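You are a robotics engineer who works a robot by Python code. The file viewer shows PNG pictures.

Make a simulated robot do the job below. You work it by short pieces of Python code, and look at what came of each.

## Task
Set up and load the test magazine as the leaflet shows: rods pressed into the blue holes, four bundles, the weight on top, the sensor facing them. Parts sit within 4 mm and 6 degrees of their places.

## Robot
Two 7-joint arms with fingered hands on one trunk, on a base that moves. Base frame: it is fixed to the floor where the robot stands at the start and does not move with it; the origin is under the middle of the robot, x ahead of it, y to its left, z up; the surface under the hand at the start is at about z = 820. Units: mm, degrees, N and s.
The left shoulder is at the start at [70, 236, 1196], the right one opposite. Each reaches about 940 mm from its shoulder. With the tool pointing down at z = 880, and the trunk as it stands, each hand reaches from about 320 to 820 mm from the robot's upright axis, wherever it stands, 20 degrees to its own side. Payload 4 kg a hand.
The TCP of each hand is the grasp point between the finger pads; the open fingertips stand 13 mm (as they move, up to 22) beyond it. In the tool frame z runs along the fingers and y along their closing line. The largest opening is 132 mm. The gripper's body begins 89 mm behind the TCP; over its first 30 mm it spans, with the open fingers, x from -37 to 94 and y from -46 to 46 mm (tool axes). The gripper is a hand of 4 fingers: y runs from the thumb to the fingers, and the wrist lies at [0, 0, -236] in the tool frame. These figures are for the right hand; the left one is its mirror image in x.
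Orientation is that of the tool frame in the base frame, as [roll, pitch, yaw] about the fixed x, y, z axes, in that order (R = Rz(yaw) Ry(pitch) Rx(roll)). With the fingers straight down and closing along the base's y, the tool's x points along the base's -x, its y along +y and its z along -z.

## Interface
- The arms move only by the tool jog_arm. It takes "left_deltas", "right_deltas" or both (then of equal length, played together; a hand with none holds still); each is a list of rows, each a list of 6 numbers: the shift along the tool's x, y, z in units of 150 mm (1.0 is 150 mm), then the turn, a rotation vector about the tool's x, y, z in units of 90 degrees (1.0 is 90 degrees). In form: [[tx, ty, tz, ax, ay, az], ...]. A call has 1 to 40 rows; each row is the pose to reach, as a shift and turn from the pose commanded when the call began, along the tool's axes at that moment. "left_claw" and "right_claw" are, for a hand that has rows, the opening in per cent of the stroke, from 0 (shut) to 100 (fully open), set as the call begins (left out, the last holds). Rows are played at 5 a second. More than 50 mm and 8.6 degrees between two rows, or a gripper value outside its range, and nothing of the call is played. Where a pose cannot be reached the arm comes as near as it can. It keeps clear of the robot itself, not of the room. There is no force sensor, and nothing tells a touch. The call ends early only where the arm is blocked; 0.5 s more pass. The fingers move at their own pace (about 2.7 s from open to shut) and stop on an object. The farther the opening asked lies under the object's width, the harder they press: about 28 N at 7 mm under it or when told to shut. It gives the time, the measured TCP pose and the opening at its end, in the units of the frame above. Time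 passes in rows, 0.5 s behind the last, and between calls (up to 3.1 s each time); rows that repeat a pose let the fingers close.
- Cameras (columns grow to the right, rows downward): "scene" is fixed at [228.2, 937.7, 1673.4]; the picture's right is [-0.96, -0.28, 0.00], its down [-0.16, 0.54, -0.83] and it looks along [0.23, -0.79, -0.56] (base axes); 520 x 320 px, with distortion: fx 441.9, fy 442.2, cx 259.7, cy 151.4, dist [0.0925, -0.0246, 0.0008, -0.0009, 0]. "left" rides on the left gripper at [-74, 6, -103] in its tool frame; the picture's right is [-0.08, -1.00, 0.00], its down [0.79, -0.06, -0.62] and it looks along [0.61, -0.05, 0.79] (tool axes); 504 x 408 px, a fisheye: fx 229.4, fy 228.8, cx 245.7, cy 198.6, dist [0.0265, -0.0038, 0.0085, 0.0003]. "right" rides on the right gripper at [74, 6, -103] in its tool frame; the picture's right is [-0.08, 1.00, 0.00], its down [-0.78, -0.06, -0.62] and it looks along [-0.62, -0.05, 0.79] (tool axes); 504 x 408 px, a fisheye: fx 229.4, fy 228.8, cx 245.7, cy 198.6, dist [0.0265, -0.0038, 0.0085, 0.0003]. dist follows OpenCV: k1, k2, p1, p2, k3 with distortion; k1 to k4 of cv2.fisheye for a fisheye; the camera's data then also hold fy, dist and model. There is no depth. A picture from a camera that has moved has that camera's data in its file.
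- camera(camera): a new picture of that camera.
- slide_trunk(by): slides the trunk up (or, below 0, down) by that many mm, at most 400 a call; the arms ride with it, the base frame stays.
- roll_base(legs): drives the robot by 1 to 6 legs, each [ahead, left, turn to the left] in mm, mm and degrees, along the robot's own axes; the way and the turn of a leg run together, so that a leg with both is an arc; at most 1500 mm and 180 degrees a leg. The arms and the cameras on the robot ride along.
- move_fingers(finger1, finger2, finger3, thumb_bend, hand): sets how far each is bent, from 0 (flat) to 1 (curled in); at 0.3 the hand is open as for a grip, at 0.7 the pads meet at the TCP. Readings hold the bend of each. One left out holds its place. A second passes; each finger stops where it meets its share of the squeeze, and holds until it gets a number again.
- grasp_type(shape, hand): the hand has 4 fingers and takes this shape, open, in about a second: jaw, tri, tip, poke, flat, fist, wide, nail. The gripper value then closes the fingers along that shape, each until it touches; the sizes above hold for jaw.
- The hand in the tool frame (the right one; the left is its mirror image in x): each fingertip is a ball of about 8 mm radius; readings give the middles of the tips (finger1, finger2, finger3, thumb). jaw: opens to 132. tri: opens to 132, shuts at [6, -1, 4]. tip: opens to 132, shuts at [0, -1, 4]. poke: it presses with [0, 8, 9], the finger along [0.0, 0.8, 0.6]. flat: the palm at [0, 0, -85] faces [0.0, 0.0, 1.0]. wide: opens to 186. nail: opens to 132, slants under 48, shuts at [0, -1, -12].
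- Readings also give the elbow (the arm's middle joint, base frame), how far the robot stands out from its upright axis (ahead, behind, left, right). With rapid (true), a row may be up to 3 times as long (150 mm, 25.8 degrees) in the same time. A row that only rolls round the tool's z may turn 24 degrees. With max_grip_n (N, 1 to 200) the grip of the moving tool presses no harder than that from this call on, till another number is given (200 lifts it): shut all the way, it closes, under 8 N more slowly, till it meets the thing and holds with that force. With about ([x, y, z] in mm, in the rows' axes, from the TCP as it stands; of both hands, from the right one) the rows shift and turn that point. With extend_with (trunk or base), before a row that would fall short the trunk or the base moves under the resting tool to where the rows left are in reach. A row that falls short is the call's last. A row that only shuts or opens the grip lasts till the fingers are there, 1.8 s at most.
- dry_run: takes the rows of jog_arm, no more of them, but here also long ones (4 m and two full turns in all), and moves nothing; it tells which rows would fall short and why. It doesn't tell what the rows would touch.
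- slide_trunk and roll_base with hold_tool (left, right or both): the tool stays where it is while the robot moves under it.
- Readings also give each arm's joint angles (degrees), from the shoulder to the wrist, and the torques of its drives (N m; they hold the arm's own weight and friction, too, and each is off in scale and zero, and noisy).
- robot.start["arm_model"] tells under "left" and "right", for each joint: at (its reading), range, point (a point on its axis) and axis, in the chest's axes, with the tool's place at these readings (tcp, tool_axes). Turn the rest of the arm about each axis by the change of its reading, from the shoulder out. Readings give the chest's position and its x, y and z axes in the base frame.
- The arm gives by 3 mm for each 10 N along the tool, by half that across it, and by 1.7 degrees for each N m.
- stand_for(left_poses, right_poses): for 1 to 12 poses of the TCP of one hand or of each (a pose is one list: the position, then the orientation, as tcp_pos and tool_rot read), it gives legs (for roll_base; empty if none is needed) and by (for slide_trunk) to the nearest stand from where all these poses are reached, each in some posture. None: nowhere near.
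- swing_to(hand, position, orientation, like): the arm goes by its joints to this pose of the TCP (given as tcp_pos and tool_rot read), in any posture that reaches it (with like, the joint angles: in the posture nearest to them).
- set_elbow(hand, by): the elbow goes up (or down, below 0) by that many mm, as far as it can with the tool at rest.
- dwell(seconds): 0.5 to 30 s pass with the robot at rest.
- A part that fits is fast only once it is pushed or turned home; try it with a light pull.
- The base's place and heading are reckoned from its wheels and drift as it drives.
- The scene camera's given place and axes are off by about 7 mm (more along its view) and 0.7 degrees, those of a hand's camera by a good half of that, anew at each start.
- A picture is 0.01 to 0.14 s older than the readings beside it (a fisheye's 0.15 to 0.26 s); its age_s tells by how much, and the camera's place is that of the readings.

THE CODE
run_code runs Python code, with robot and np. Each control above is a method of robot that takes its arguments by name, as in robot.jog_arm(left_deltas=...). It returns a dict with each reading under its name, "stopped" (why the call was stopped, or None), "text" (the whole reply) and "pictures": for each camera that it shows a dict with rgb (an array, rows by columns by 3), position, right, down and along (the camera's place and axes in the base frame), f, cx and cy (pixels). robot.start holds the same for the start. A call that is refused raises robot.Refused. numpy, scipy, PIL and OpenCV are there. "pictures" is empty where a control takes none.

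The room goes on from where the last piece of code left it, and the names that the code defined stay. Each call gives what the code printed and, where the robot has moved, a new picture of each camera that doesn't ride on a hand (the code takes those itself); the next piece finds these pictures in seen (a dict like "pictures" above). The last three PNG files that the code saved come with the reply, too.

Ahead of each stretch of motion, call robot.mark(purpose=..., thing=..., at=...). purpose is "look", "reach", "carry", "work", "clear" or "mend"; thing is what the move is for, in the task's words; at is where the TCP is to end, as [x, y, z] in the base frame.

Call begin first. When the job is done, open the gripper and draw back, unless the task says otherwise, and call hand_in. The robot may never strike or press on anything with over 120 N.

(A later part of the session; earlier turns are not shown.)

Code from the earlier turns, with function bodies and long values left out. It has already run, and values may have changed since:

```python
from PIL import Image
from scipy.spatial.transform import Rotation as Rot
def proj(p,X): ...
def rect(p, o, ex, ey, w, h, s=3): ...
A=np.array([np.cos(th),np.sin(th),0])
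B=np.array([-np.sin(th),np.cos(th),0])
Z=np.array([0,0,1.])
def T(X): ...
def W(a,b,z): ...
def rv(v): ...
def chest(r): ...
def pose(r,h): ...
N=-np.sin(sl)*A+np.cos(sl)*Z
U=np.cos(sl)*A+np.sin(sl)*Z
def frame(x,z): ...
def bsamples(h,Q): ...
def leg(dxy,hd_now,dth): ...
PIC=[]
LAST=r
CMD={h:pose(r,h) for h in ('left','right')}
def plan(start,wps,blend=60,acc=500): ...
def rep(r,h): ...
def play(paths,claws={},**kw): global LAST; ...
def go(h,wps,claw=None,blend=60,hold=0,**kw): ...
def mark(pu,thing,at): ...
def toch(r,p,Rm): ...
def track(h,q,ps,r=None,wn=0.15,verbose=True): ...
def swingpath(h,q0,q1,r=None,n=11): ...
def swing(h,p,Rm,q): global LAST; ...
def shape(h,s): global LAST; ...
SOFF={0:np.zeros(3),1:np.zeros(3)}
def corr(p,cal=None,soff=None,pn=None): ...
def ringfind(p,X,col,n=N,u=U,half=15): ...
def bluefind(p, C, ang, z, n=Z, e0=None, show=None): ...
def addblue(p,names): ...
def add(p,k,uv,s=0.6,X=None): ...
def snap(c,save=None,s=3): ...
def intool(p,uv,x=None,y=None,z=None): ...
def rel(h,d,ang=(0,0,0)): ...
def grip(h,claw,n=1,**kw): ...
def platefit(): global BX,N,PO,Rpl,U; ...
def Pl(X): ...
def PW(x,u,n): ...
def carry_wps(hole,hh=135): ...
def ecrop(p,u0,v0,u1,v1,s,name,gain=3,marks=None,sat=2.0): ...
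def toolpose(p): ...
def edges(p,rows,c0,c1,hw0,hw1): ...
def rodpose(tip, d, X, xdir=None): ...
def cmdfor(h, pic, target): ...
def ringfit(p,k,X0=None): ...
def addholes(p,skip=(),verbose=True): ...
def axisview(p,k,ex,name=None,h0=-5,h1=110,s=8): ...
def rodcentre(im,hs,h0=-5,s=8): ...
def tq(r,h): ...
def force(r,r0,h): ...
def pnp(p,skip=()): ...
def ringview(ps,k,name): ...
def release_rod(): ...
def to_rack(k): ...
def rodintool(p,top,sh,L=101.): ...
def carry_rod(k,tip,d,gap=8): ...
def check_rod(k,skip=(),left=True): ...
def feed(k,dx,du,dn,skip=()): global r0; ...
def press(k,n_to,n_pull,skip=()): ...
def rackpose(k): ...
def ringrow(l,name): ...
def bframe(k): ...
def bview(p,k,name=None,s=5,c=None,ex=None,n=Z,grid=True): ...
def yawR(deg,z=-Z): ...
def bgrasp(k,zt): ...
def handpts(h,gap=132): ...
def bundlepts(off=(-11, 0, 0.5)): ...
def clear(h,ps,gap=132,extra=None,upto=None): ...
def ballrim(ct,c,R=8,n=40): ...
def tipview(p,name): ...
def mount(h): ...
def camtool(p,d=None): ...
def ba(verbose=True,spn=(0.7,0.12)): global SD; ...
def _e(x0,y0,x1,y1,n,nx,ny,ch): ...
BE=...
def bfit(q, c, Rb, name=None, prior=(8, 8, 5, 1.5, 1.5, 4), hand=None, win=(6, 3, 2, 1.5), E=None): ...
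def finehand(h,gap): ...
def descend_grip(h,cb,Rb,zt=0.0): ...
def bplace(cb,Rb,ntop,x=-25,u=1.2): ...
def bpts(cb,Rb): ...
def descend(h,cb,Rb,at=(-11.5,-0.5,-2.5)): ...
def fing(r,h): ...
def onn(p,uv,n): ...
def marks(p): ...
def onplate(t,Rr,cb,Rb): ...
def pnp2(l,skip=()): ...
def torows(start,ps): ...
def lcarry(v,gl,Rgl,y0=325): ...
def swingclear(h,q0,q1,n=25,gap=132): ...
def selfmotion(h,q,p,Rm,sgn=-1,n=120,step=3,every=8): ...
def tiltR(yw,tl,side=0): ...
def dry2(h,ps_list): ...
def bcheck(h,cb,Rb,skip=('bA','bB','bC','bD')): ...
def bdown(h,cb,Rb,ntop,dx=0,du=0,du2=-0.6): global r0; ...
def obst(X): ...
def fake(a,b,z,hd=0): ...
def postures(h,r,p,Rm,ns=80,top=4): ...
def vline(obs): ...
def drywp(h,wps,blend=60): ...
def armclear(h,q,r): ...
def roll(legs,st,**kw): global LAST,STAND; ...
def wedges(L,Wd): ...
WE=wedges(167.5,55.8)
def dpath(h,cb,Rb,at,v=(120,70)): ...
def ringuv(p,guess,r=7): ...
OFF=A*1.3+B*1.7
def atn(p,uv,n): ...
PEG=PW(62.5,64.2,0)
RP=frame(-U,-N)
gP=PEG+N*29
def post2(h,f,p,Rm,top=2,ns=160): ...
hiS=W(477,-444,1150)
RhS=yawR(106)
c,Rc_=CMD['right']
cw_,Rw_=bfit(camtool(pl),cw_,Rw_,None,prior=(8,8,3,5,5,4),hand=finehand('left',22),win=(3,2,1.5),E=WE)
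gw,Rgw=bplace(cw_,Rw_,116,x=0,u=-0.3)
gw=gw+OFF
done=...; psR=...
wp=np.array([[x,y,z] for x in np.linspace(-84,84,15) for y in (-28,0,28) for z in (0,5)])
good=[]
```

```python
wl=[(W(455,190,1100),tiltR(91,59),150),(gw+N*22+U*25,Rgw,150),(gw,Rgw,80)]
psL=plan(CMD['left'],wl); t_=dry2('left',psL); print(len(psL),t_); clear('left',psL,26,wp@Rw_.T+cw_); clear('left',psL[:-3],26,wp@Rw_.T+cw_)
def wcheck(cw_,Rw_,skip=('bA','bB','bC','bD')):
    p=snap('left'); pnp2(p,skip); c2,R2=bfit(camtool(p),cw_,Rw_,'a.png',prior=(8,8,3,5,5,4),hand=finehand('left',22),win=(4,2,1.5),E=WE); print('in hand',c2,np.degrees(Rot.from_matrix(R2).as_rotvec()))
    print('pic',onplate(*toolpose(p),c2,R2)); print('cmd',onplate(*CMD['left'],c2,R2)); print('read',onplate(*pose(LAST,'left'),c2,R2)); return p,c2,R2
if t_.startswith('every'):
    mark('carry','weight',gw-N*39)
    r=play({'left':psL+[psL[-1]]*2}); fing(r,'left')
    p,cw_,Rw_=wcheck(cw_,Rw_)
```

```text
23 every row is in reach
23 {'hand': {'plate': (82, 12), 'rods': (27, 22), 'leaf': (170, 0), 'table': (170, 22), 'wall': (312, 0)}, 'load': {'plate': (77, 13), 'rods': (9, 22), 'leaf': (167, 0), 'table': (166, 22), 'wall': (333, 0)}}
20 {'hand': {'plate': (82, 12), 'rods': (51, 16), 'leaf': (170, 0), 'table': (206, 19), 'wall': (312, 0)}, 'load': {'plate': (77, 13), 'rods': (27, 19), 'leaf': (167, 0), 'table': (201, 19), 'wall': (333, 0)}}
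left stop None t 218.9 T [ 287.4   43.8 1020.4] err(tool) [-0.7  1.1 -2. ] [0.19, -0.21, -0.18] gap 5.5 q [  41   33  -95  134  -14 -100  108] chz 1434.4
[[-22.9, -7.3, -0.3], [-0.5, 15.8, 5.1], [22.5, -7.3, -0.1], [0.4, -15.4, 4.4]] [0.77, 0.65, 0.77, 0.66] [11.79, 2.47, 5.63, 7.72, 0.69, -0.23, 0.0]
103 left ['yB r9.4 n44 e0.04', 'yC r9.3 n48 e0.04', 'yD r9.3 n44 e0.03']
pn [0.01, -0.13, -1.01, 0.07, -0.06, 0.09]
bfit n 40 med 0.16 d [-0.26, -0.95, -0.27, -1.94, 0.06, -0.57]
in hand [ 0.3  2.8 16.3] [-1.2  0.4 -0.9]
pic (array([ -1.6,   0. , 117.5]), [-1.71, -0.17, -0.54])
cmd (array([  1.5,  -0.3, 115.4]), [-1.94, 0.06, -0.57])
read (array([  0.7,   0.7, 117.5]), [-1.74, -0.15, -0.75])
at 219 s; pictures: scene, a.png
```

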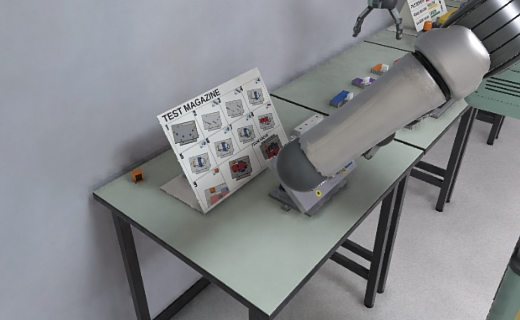

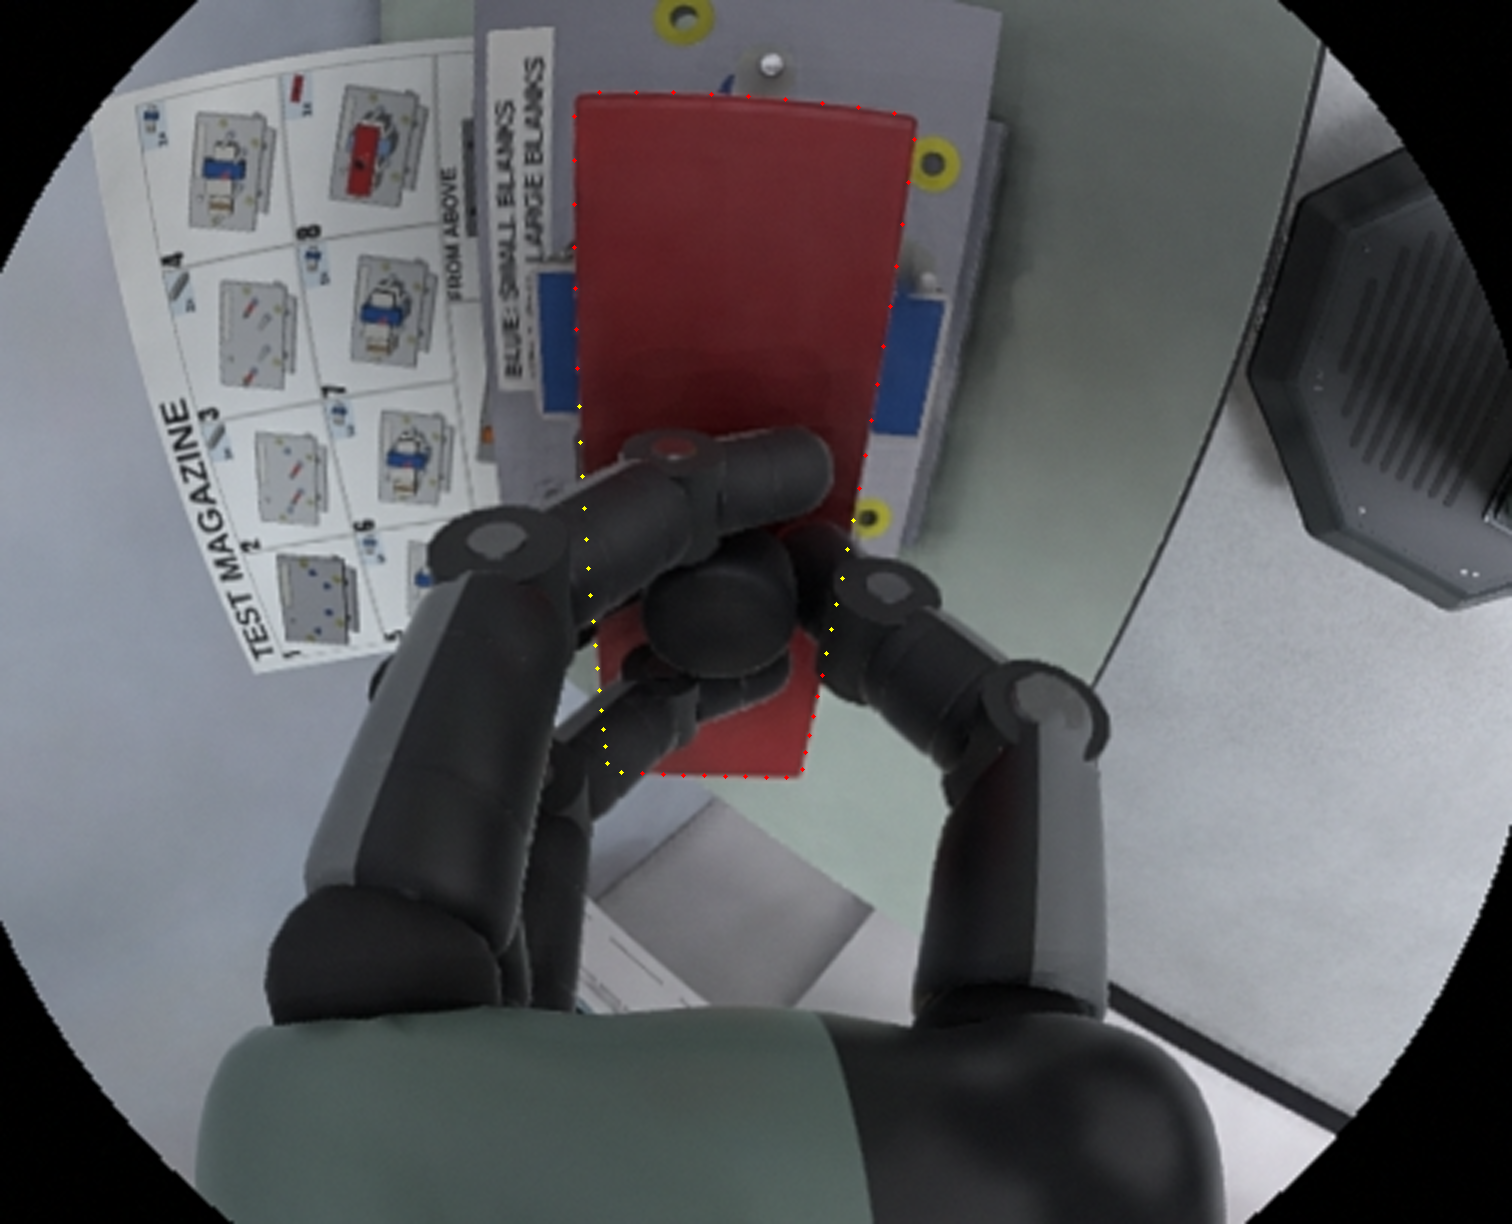

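```python
WE=wedges(165.6,55.1)
p,cw_,Rw_=wcheck(cw_-np.array([1,0,1.5]),Rw_)
pos,ang=onplate(*toolpose(p),cw_,Rw_)
c,Rc_=CMD['left']; r0=LAST
dR=rv(N*np.radians(ang[2]))   # undo the yaw
dR2=rv(-BX*np.radians(ang[0])*0.6)
Rn=dR2@dR@Rc_; cen=c+Rc_@cw_; c1=cen-Rn@cw_+BX*(-pos[0])+U*(-0.3-pos[1])
print(onplate(c1,Rn,cw_,Rw_))
d=pos[2]-77.8
mark('carry','weight',c1-N*d)
r=go('left',[(c1-N*9,Rn,30,3),(c1-N*(d-8),Rn,45,3),(c1-N*d-U*0.4,Rn,25)],hold=1); print('F',force(r,r0,'left')); fing(r,'left')
p,cw_,Rw_=wcheck(cw_,Rw_)
```

```text
104 left ['yB r9.4 n44 e0.04', 'yC r9.3 n48 e0.03', 'yD r9.3 n44 e0.02']
pn [0.02, -0.13, -1.0, 0.07, -0.06, 0.09]
bfit n 40 med 0.18 d [0.13, -0.01, 0.02, -0.18, -0.07, -0.03]
in hand [-0.5  2.8 14.8] [-1.4  0.4 -0.9]
pic (array([ -2.5,  -0. , 119. ]), [-1.89, -0.24, -0.56])
cmd (array([  0.6,  -0.3, 116.9]), [-2.11, -0.02, -0.6])
read (array([ -0.1,   0.7, 119. ]), [-1.92, -0.23, -0.78])
(array([  3.1,  -0.6, 116.9]), [-0.98, -0.03, -0.04])
left stop None t 220.8 T [312.8  45.5 988.1] err(tool) [-1.4  0.1 -2.1] [-0.05, 0.02, 0.1] gap 5.5 q [ 41  34 -95 128 -14 -93 107] chz 1434.4
F [-1.1  1.4 -3.6]
[[-22.9, -7.3, -0.3], [-0.5, 15.8, 5.1], [22.5, -7.3, -0.1], [0.4, -15.4, 4.4]] [0.77, 0.65, 0.77, 0.66] [12.92, 2.58, 6.22, 6.72, 0.86, 0.0, 0.08]
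105 left ['yC r9.2 n67 e0.03']
pn [0.77, 0.29, -0.08, -0.01, 0.03, 0.03]
bfit n 40 med 0.13 d [-0.01, -0.06, -0.14, -0.14, -0.05, -0.03]
in hand [-0.6  2.8 14.6] [-1.5  0.3 -0.9]
pic (array([ 0.3, -1.3, 78. ]), [-1.01, -0.07, 0.05])
cmd (array([ 3.1, -1.1, 75.9]), [-1.12, -0.07, -0.07])
read (array([ 1.7, -1. , 78.1]), [-1.17, -0.06, 0.03])
at 221 s; pictures: scene, a.png
```

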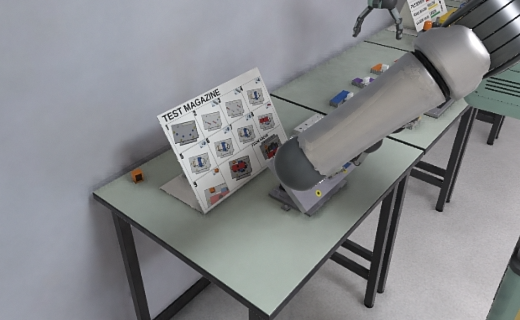

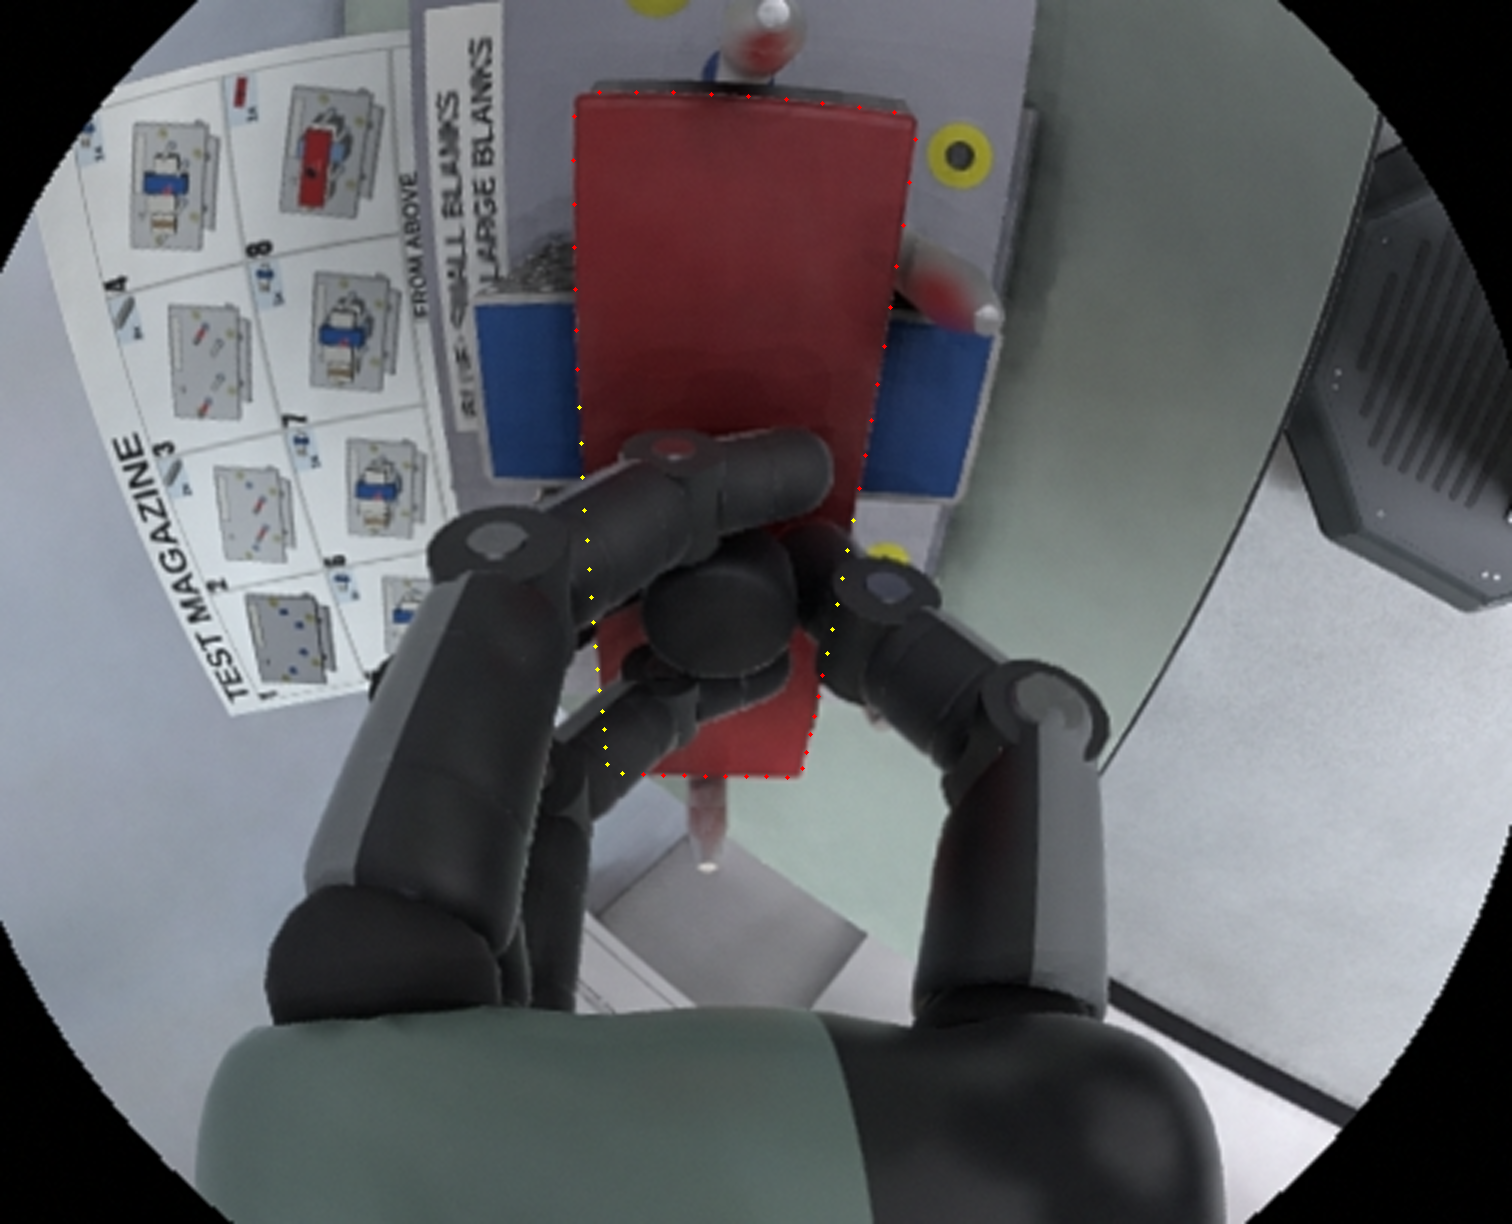

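```python
q=corr(p)
Eb=BE[(BE[:,4]==0)&(np.abs(BE[:,1])>33)]
c4_,R4_=bfit(q,PW(-25,-1.5,72),frame(BX,-N),'b.png',prior=(4,4,4,0.5,0.5,1),win=(3,2,1.5),E=Eb); print('B4',Pl(c4_))
p96=PIC[96]; ecrop(p96,465,110,504,190,14,'c.png',gain=2,sat=1)
q96=corr(p96); tl,Rl=p96['r']['left_tcp_pos'],pose(p96['r'],'left')[1]; tl=np.array(tl)-OFF
for z in (14.6,18.6,20.6,22.6): print(z,[proj(q96,tl+Rl@np.array([-83.4,y,z])).round(1).tolist() for y in (-24,31)])
```

```text
bfit n 22 med 0.04 d [-0.22, -0.83, 1.35, -0.08, -0.13, -0.12]
B4 [-25.2  -2.3  70.7]
14.6 [[483.3, 182.3], [482.9, 162.8]]
18.6 [[480.0, 180.7], [480.0, 161.5]]
20.6 [[478.4, 179.9], [478.6, 160.9]]
22.6 [[476.7, 179.1], [477.1, 160.2]]
at 221 s; pictures: b.png, c.png
```

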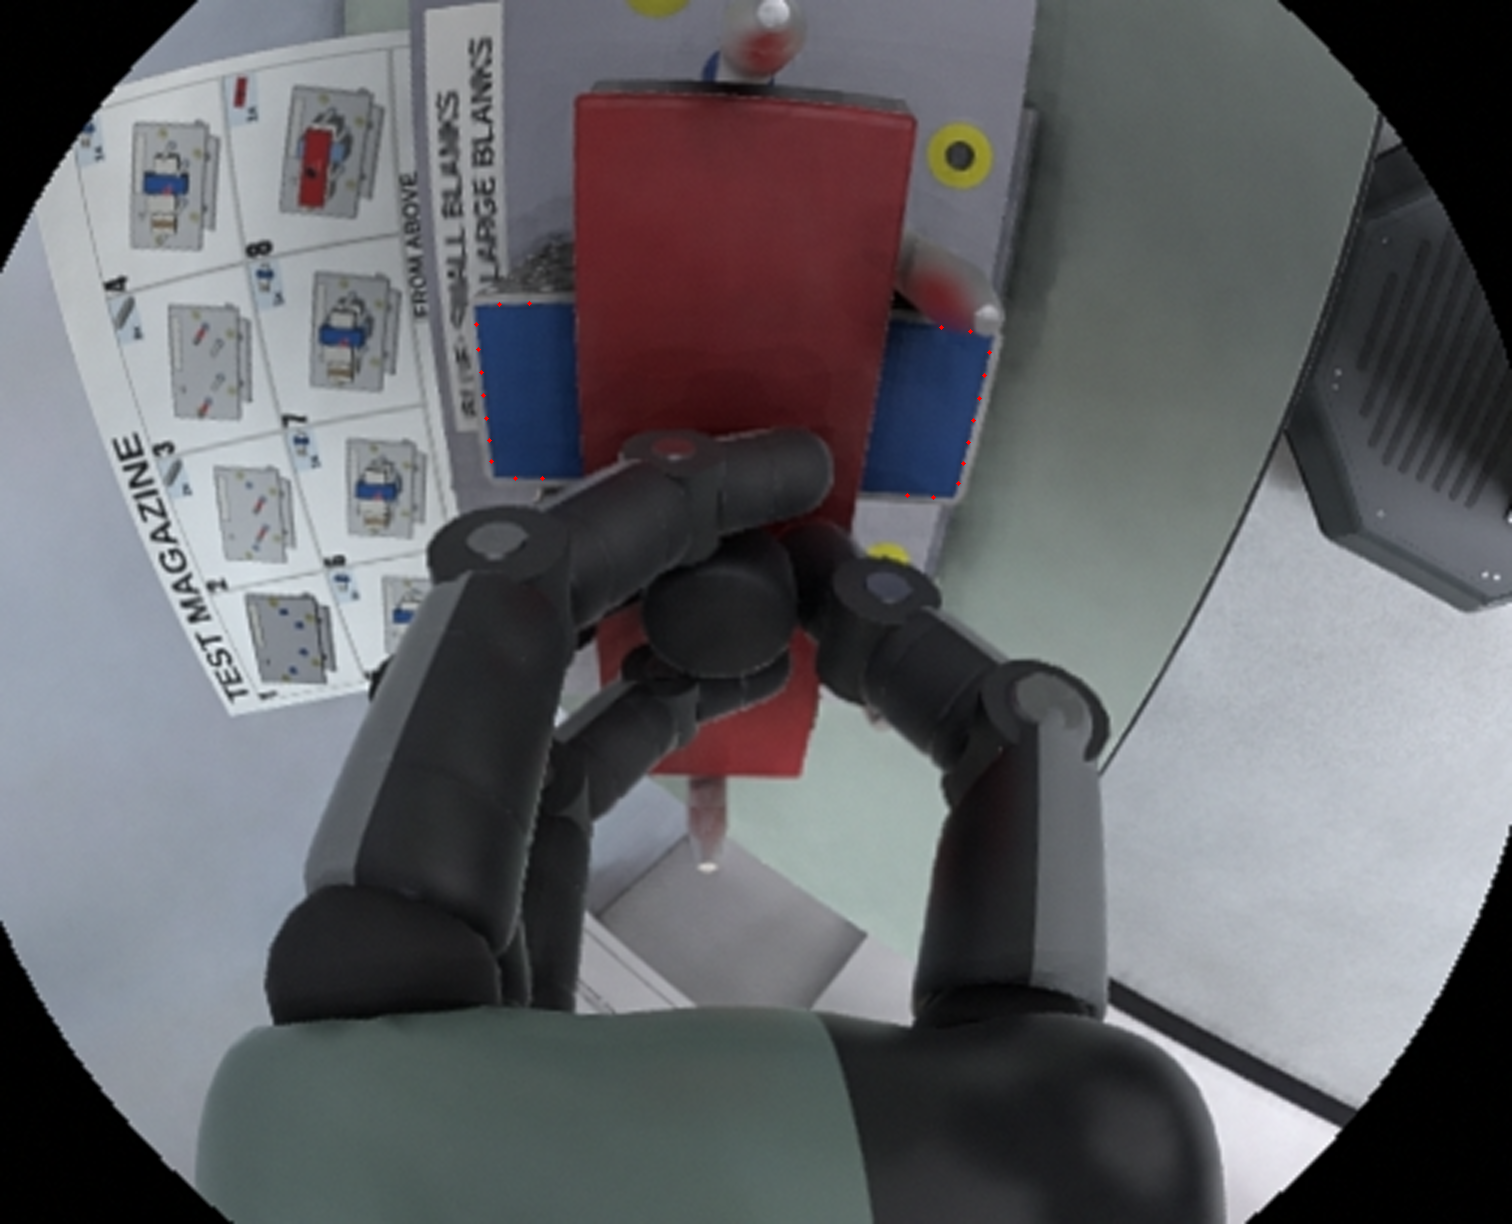

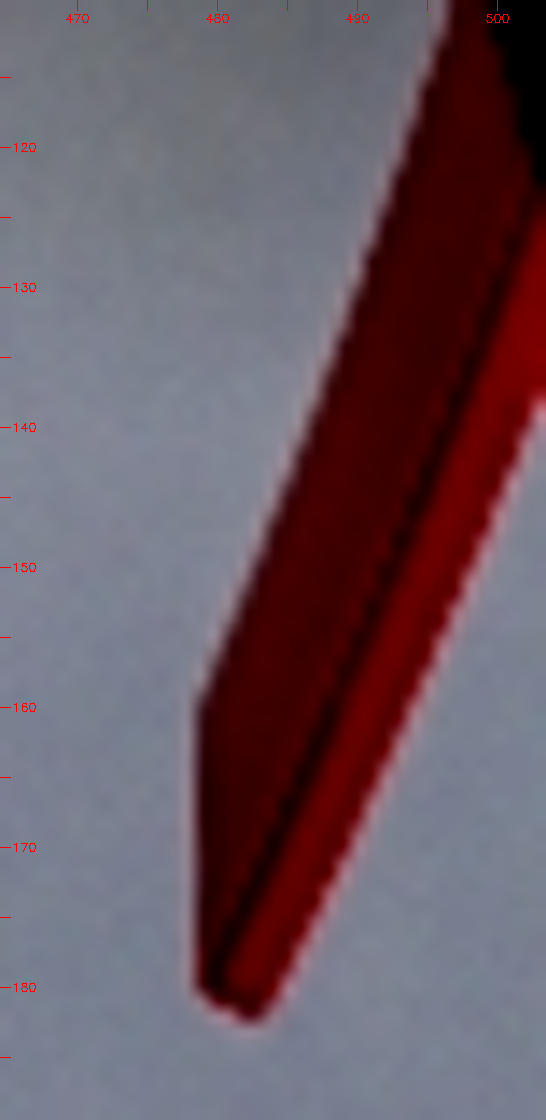

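```python
def simcam(h,p,Rm):
    c=camtool(snapT[h]); q=dict(c); q['position']=p+Rm@c['position']
    for k in ('right','down','along'): q[k]=Rm@c[k]
    return q
snapT={'left':PIC[105],'right':PIC[96]}
def occl(q,X,Pw,r):
    d=X-q['position']; L=np.linalg.norm(d); d=d/L; hp=Pw-q['position']; al=hp@d; ds=np.sqrt(np.maximum(0,(hp**2).sum(1)-al**2))-r
    m=(al>25)&(al<L); return int(ds[m].min()) if m.any() else 999
PR,rR=handpts('right',29); PR=np.r_[PR[12:24],PR[36:],[[x,y,z] for x in (-23,23) for y,z in ((101,-11),(75,-35),(55,-60),(35,-90))]]; rR=np.r_[rR[12:24],rR[36:],[10]*8]
PRw=PR@RP.T+gP+N*20
c,Rc_=CMD['left']
for v in [(440,340,960,-45,0),(400,330,960,-30,10),(380,310,960,-20,15),(420,330,960,-30,10),(380,300,980,0,20)]:
    pk,Rk=W(*v[:3]),tiltR(v[3],v[4]); q=simcam('left',pk,Rk); Pl_,rl_=finehand('left',40)
    print(v,'cam',Pl(q['position']).round(),'peg px',proj(q,PEG+N*10).round(),'own',occl(q,PEG+N*10,Pl_@Rk.T+pk,rl_),'right',occl(q,PEG+N*10,PRw,rR),'dist',int(np.linalg.norm((Pl_@Rk.T+pk)[:,None]-PRw[None],axis=2).min()))
    print(drywp('left',[(c+N*60,Rc_,120,15),(c+N*70+BX*120+U*20,tiltR(60,35),240),(pk,Rk,240)]))
```

```text
(440, 340, 960, -45, 0) cam [348.  95. 108.] peg px [ 78. 291.] own -1 right 8 dist 86
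(23, 'left hand would fall short: row 6, 7, 8, 9, 10, 11, 12, 13, 14, 15, 16, 17, 18, 19, 20, 21, 22, 23 (row 6: joint 4 at its end (1 is at the shoulder); short by 16.0 mm and 4.0 degrees; another posture of the arm reaches the last pose; with extend_with the robot looks for a place from which the rows are in reach)')
(400, 330, 960, -30, 10) cam [321.  34. 141.] peg px [ 68. 279.] own 0 right 1 dist 73
(21, 'left hand would fall short: row 6, 7, 8, 9, 10, 11, 12, 13, 14, 15, 16, 17, 18, 19, 20, 21 (row 6: joint 4 at its end (1 is at the shoulder); short by 16.0 mm and 4.0 degrees; another posture of the arm reaches the last pose; with extend_with the robot looks for a place from which the rows are in reach)')
(380, 310, 960, -20, 15) cam [288.   4. 155.] peg px [ 65. 263.] own 1 right 2 dist 51
(20, 'left hand would fall short: row 6, 7, 8, 9, 10, 11, 12, 13, 14, 15, 16, 17, 18, 19, 20 (row 6: joint 4 at its end (1 is at the shoulder); short by 13.0 mm and 3.0 degrees; another posture of the arm reaches the last pose; with extend_with the robot looks for a place from which the rows are in reach)')
(420, 330, 960, -30, 10) cam [321.  50. 129.] peg px [ 53. 271.] own 4 right 7 dist 71
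(21, 'left hand would fall short: row 6, 7, 8, 9, 10, 11, 12 (row 6: joint 4 at its end (1 is at the shoulder); short by 16.0 mm and 4.0 degrees; another posture of the arm reaches the last pose; with extend_with the robot looks for a place from which the rows are in reach)')
(380, 300, 980, 0, 20) cam [251.   4. 169.] peg px [ 35. 192.] own 17 right -1 dist 47
(18, 'left hand would fall short: row 6, 7, 8, 9, 10, 11 (row 6: joint 4 at its end (1 is at the shoulder); short by 9.0 mm and 2.0 degrees; another posture of the arm reaches the last pose; with extend_with the robot looks for a place from which the rows are in reach)')
at 221 s; pictures: scene
```

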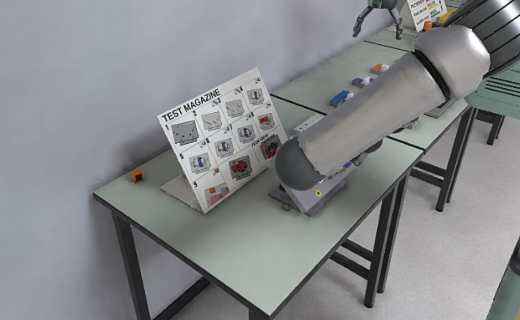

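```python
for v in [(445,335,988,-15,20),(460,345,980,-15,20),(440,350,985,-12,15)]:
    pk,Rk=W(*v[:3]),tiltR(v[3],v[4]); q=simcam('left',pk,Rk); Pl_,rl_=finehand('left',48)
    print(v,'cam',Pl(q['position']).round(),'peg px',proj(q,PEG+N*3).round(),'own',occl(q,PEG+N*3,Pl_@Rk.T+pk,rl_),'right',occl(q,PEG+N*3+BX*15,PRw-N*20,rR),occl(q,PEG+N*16,PRw,rR),'dist',int(np.linalg.norm((Pl_@Rk.T+pk)[:,None]-PRw[None],axis=2).min()))
    wl=[(c+N*45,Rc_,120,10),(c+N*50+BX*110+U*65,tiltR(65,35),240),(pk,Rk,240)]
    print(drywp('left',wl)); clear('left',plan(CMD['left'],wl)[3:],48)
```

```text
(445, 335, 988, -15, 20) cam [307.  59. 133.] peg px [  8. 195.] own 23 right 5 6 dist 82
(19, 'every row is in reach')
16 {'hand': {'plate': (65, 9), 'rods': (27, 1), 'leaf': (166, 15), 'table': (143, 15), 'wall': (421, 15)}}
(460, 345, 980, -15, 20) cam [317.  66. 117.] peg px [-10. 195.] own 26 right 6 8 dist 94
(19, 'every row is in reach')
16 {'hand': {'plate': (61, 9), 'rods': (26, 1), 'leaf': (150, 15), 'table': (135, 15), 'wall': (406, 15)}}
(440, 350, 985, -12, 15) cam [318.  64. 137.] peg px [  0. 192.] own 24 right 5 6 dist 96
(19, 'every row is in reach')
16 {'hand': {'plate': (71, 9), 'rods': (27, 1), 'leaf': (167, 15), 'table': (143, 15), 'wall': (424, 15)}}
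at 221 s; pictures: scene
```

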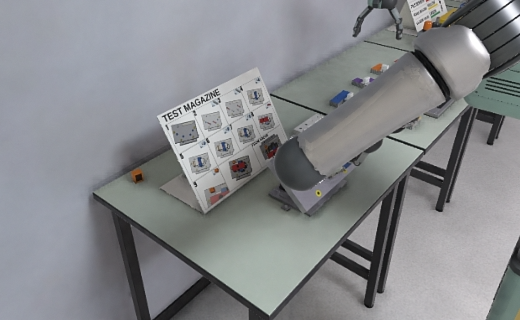

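```python
c,Rc_=CMD['left']; r0=LAST
r=play({'left':[(c-N*1.6,Rc_)]}); print('F',force(r,r0,'left'))
mark('clear','weight',c+N*45)
c1=c-N*1.6
ps=[(c1,Rc_),(c1+N*0.5,Rc_),(c1+N*1,Rc_),(c1+N*1.5,Rc_),(c1+N*2,Rc_)]; ps+=plan(ps[-1],[(c+N*45,Rc_,90)])
r=play({'left':ps},{'left':37}); fing(r,'left')
```

```text
left stop None t 221.2 T [312.8  45.5 988. ] err(tool) [-1.4  0.  -3.7] [-0.05, 0.03, 0.25] gap 5.6 q [ 41  34 -95 128 -14 -93 107] chz 1434.5
F [-0.1 -0.8 -5.3]
left stop None t 225.1 T [ 285.    46.9 1021.4] err(tool) [-0.1  0.2 -0.5] [-0.05, 0.03, 0.25] gap 49.4 q [  39   34  -93  135  -13 -100  104] chz 1434.4
[[-23.5, 32.9, 5.5], [-0.3, 33.6, 5.1], [23.0, 33.2, 4.7], [0.5, -34.2, 3.1]] [0.55, 0.55, 0.55, 0.55] [10.97, 2.46, 3.8, 6.56, 0.4, -0.16, 0.07]
at 225 s; pictures: scene
```

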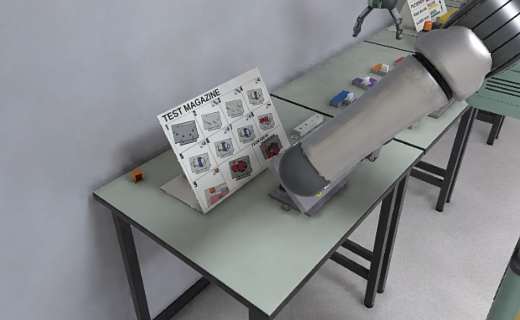

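```python
p=snap('left'); pnp2(p,('bA','bB','bC','bD')); q=corr(p); print(p['id'])
cW,RWf=bfit(q,PW(0,-2,77),frame(BX,-N),'a.png',prior=(4,4,2,0.7,0.7,2),win=(3,2,1.5),E=WE); print('weight',Pl(cW),np.degrees(Rot.from_matrix(frame(BX,-N).T@RWf).as_rotvec()))
c4_,R4_=bfit(q,PW(-25,-2,71),frame(BX,-N),None,prior=(4,4,4,0.5,0.5,1),win=(3,2,1.5),E=Eb); print('B4',Pl(c4_))
```

```text
106 left ['yB r9.5 n49 e0.04', 'yC r9.4 n72 e0.05', 'yD r9.3 n40 e0.03']
pn [0.36, 0.37, -0.07, 0.03, -0.07, 0.13]
106
bfit n 62 med 0.13 d [0.21, -0.89, -1.62, -0.02, 0.23, -0.3]
weight [ 0.2 -2.9 78.6] [-0.   0.2 -0.3]
bfit n 22 med 0.08 d [-0.68, -0.24, -0.52, 0.02, -0.06, -0.27]
B4 [-25.7  -2.2  71.5]
at 225 s; pictures: a.png
```

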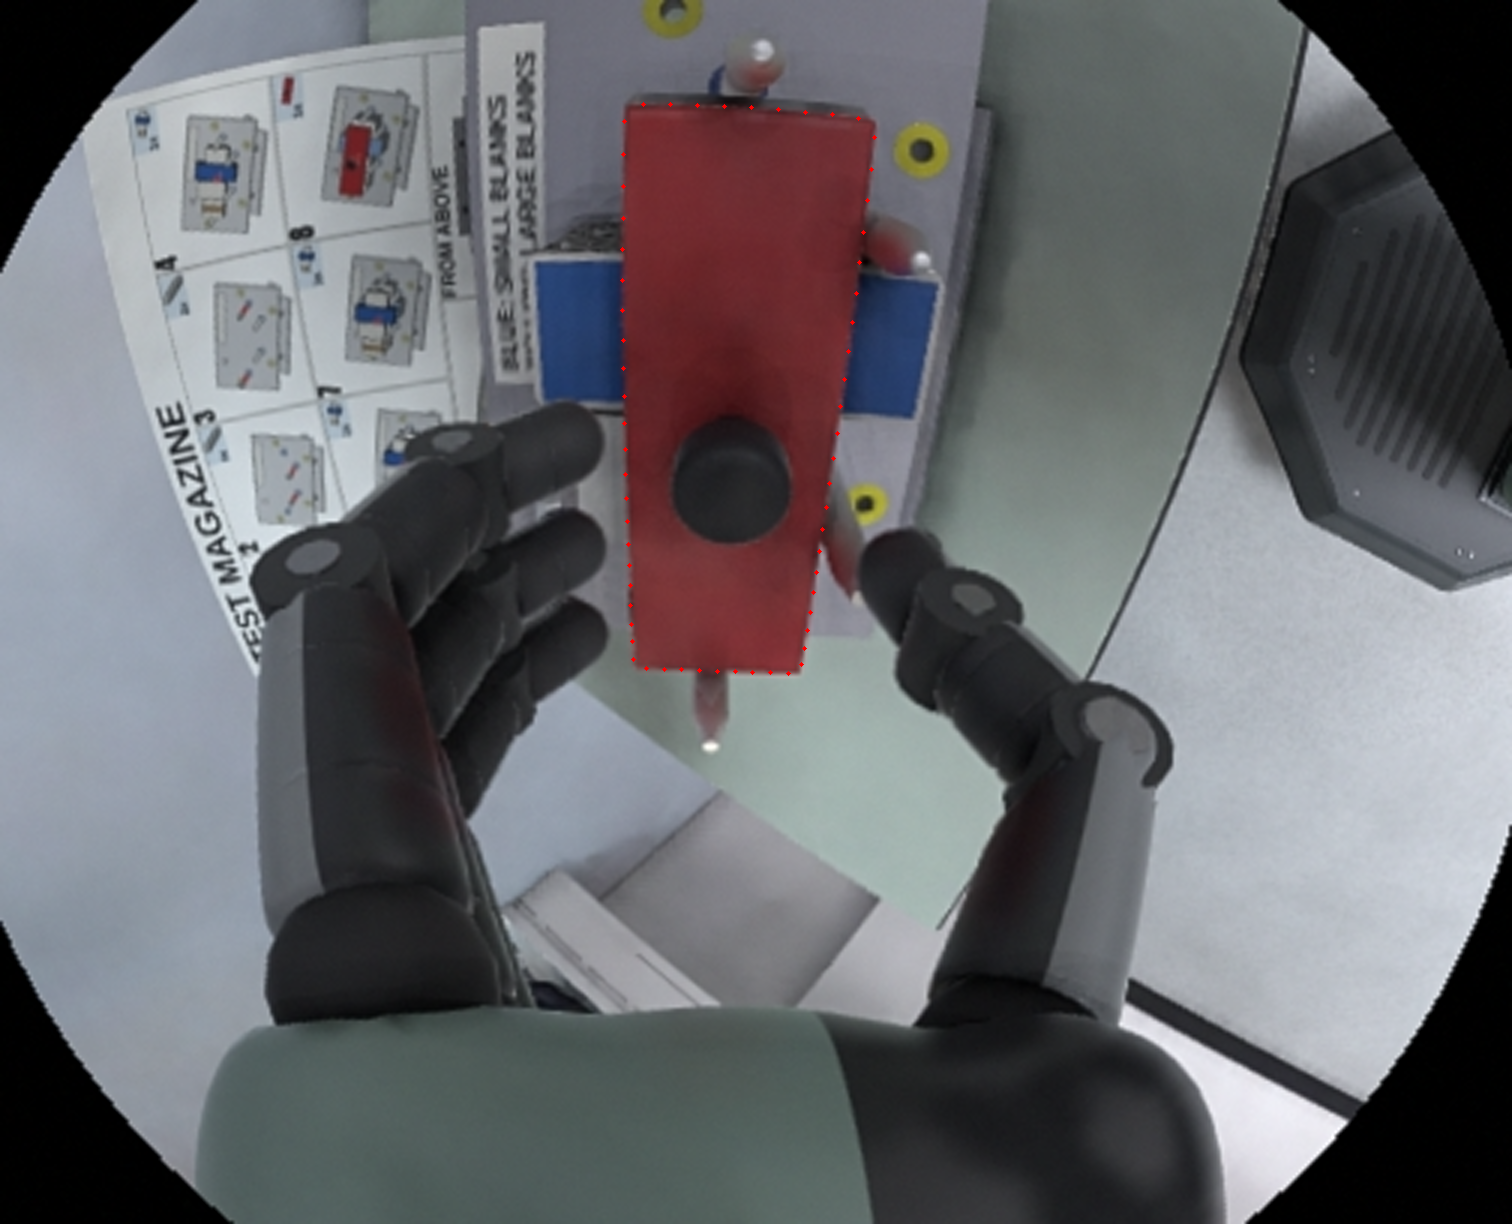

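```python
pk,Rk=W(440,330,990),tiltR(-20,18,-10); q=simcam('left',pk,Rk); Pl_,rl_=finehand('left',48)
print('cam',Pl(q['position']).round(),'peg px',proj(q,PEG+N*3).round(),'own',occl(q,PEG+N*3,Pl_@Rk.T+pk,rl_),'right',occl(q,PEG+N*3+BX*15,PRw-N*20,rR),occl(q,PEG+N*16,PRw,rR),'dist',int(np.linalg.norm((Pl_@Rk.T+pk)[:,None]-PRw[None],axis=2).min()))
c,Rc_=CMD['left']
wl=[(c+N*8+BX*30+U*20,Rc_,200,15),(c+N*8+BX*110+U*65,tiltR(65,35),240),(pk,Rk,240)]
psL=plan(c_:=CMD['left'],wl); t_=dry2('left',psL); print(len(psL),t_); o=clear('left',psL,48)
KN=PW(0.2,-2.9,0); Ph,rh=handpts('left',48); X=Pl(np.array([Ph@Rm.T+p_ for p_,Rm in psL]))
print('knob',(np.hypot(np.maximum(np.hypot(X[...,0]-0.2,X[...,1]+2.9)-13,0),np.maximum(X[...,2]-108,0))-rh).min())
if t_.startswith('every') and o['hand']['rods'][0]>15:
    mark('clear','weight',pk)
    r=play({'left':psL}); pl=snap('left','a.png'); print(T(np.array(r['left_elbow'])),r['stands out'])
```

```text
cam [321.  59. 134.] peg px [ 43. 179.] own 17 right 5 7 dist 81
18 every row is in reach
18 {'hand': {'plate': (69, 11), 'rods': (25, 0), 'leaf': (174, 17), 'table': (150, 17), 'wall': (428, 17)}}
knob 20.14443995946478
left stop None t 229.4 T [438.9 328.5 989.9] err(tool) [-0.6  1.7  0. ] [-0.2, -0.01, 0.03] gap 49.4 q [   8   -6   20  109   29 -103 -156] chz 1434.7
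[  74.   208.7 1097.2] [638.0, 288.0, 428.0, 586.0]
at 229 s; pictures: scene, a.png
```

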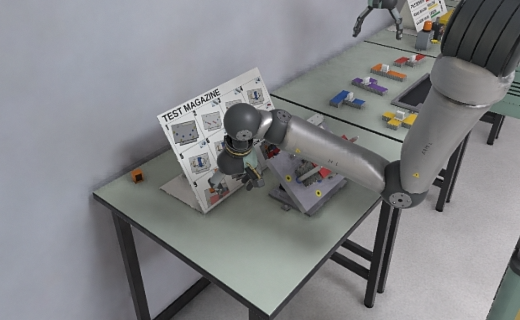

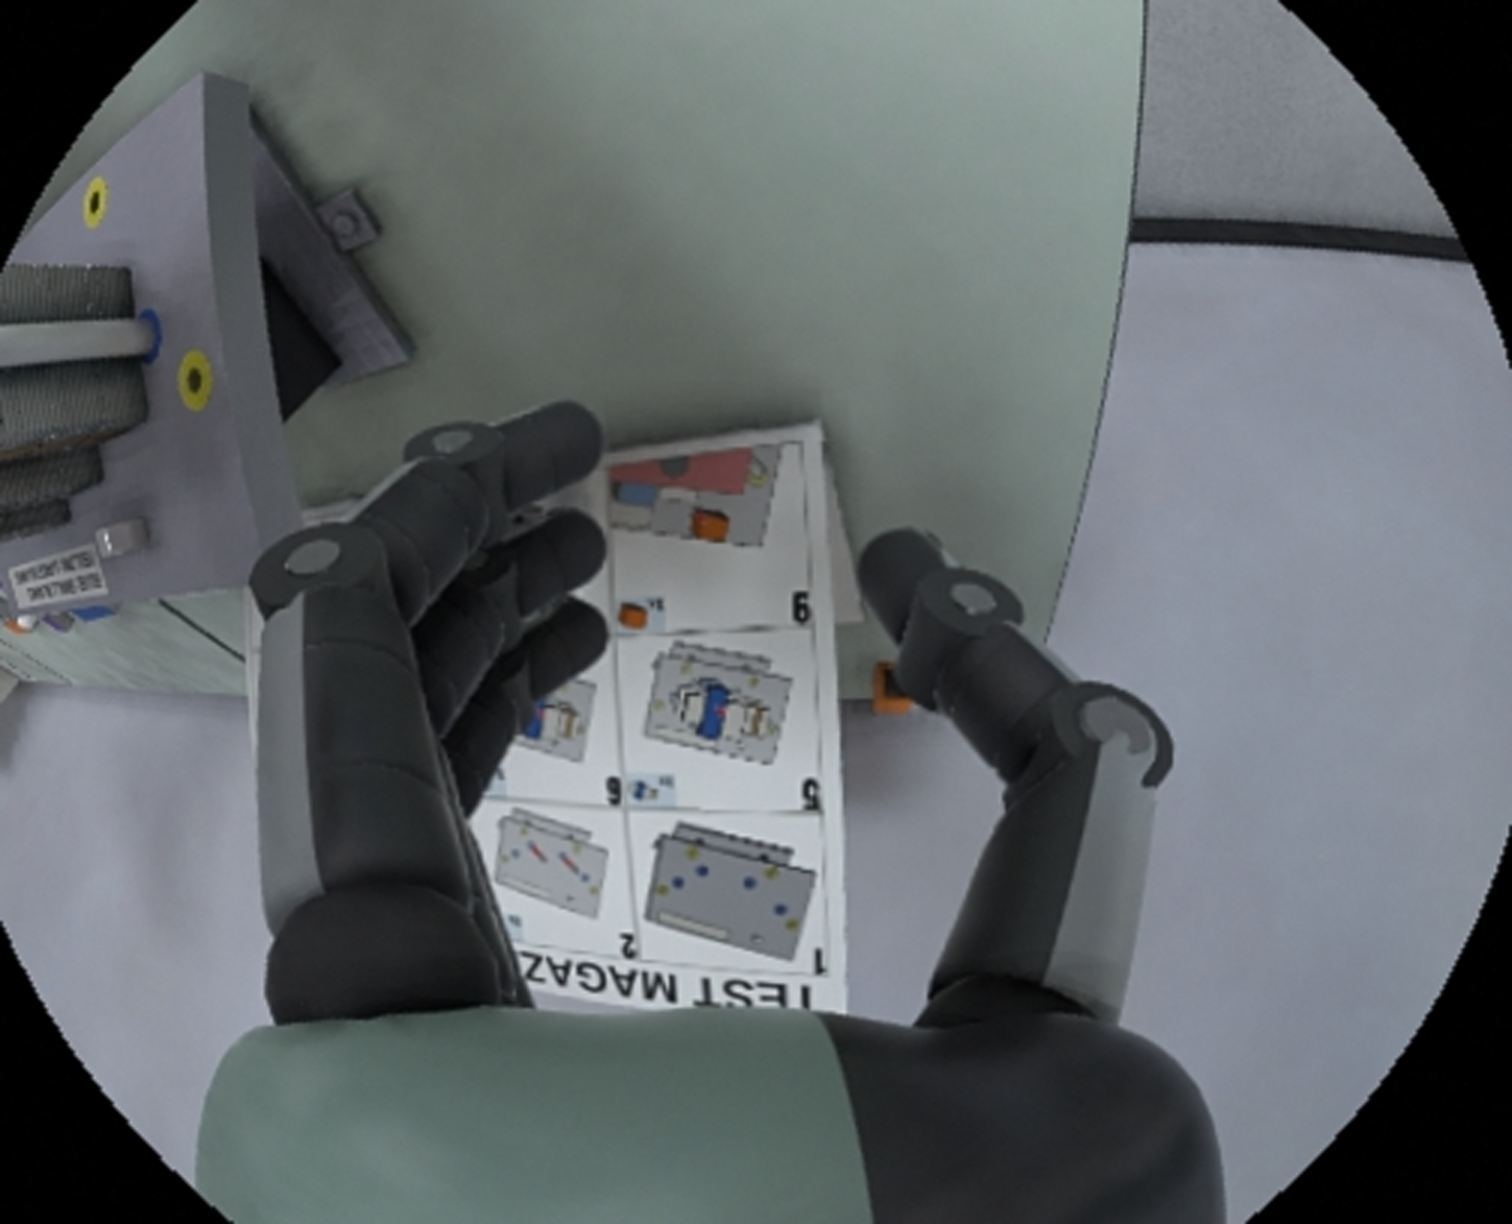

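```python
pl=snap('left'); print(pl['id']); pLpark=pl
q=corr(pl); up_=0.5*A+0.866*Z
im=rect(q,W(563,322,820)+up_*110,-B,-up_,130,110,s=8); Image.fromarray(im).save('a.png')
xy=np.array(LAST['robot x, y, heading']); tgt=W(130,85,0)
lg=leg(tgt[:2]-xy[:2],xy[2],60); print(lg)
# sweep of both arms along the arc
c0,Rb0=chest(LAST); out={}
for f_ in np.linspace(0,1,13):
    t=np.radians(60*f_); V=np.eye(2)*0 if f_==0 else np.array([[np.sin(t),-(1-np.cos(t))],[1-np.cos(t),np.sin(t)]])/np.radians(60)
    d=rv(Z*np.radians(xy[2]))@np.r_[V@np.array(lg[:2]),0]; Rz=rv(Z*t); o0=np.r_[xy[:2],0]
    tf=lambda X:(X-o0)@Rz.T+o0+d
    for h,gp in (('left',48),('right',121)):
        Ps,rs=bsamples(h,np.array(LAST[h+'_joint angles'])[None]); Ph,rh=handpts(h,gp)
        X=np.r_[Ps[0]@Rb0.T+c0,Ph@CMD[h][1].T+CMD[h][0]]; dd=obst(tf(X))
        for k,v in dd.items(): out[h,k]=min(out.get((h,k),999),int((v-np.r_[rs,rh]).min()))
print(out,T(tf(CMD['right'][0])),T(o0+d))
```

```text
108
[234.40785420290254, -30.102744398923605, 60.0]
{('left', 'plate'): 94, ('left', 'rods'): 157, ('left', 'leaf'): 174, ('left', 'table'): 150, ('left', 'wall'): 428, ('right', 'plate'): 268, ('right', 'rods'): 377, ('right', 'leaf'): 46, ('right', 'table'): 314, ('right', 'wall'): 32} [ 790.4  344.9 1150. ] [130.  85.   0.]
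at 229 s; pictures: a.png
```

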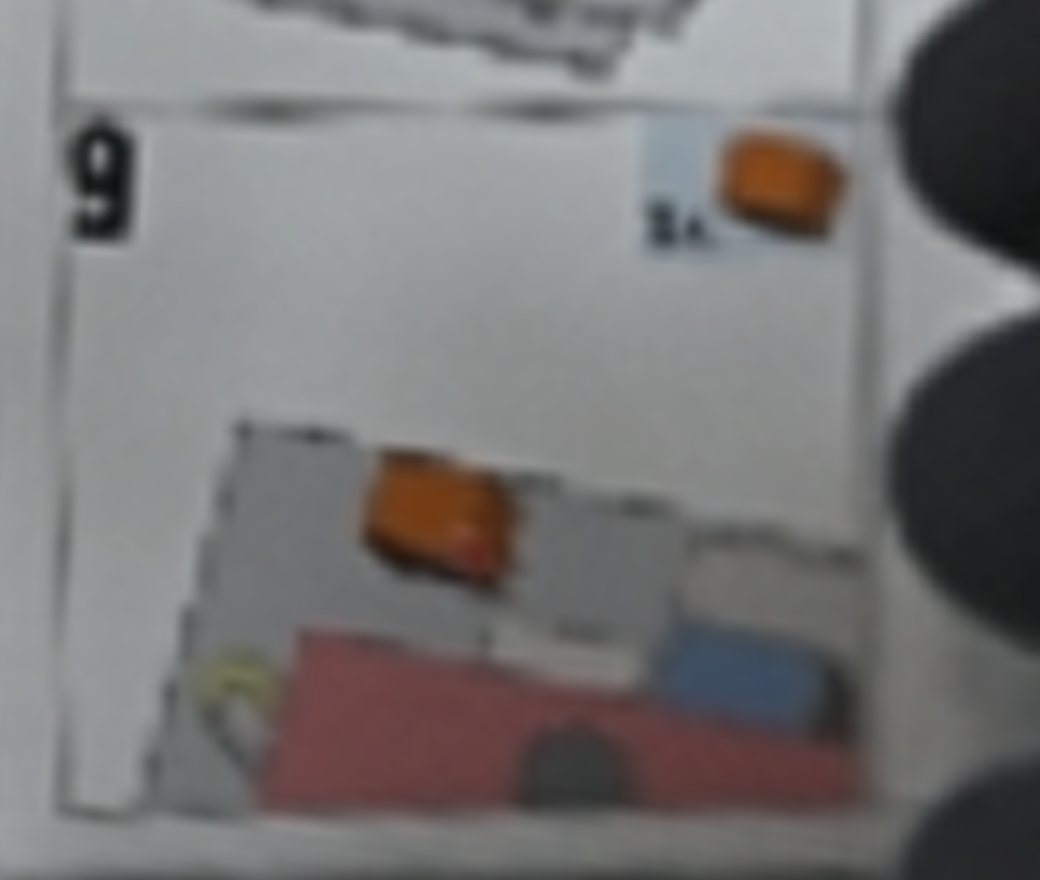

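```python
mark('reach','sensor',W(790,345,1150))
r=roll([lg],4); SOFF[4]=SOFF[3].copy()
pr=snap('right','a.png'); print(pr['id'],T(np.array(r['right_elbow'])))
```

```text
None [149.6, 28.0, 36.6] [126.8  84.2   0. ] 232.5 [152.5, 30.5, 1434.4]
left [103.7 698.9 990.7] [   8   -6   20  109   29 -103 -156]
right [ 786.2  337.  1149. ] [ 116   55 -127   85  -76   16  101]
109 [ 699.    68.3 1519.3]
at 232 s; pictures: scene, a.png
```

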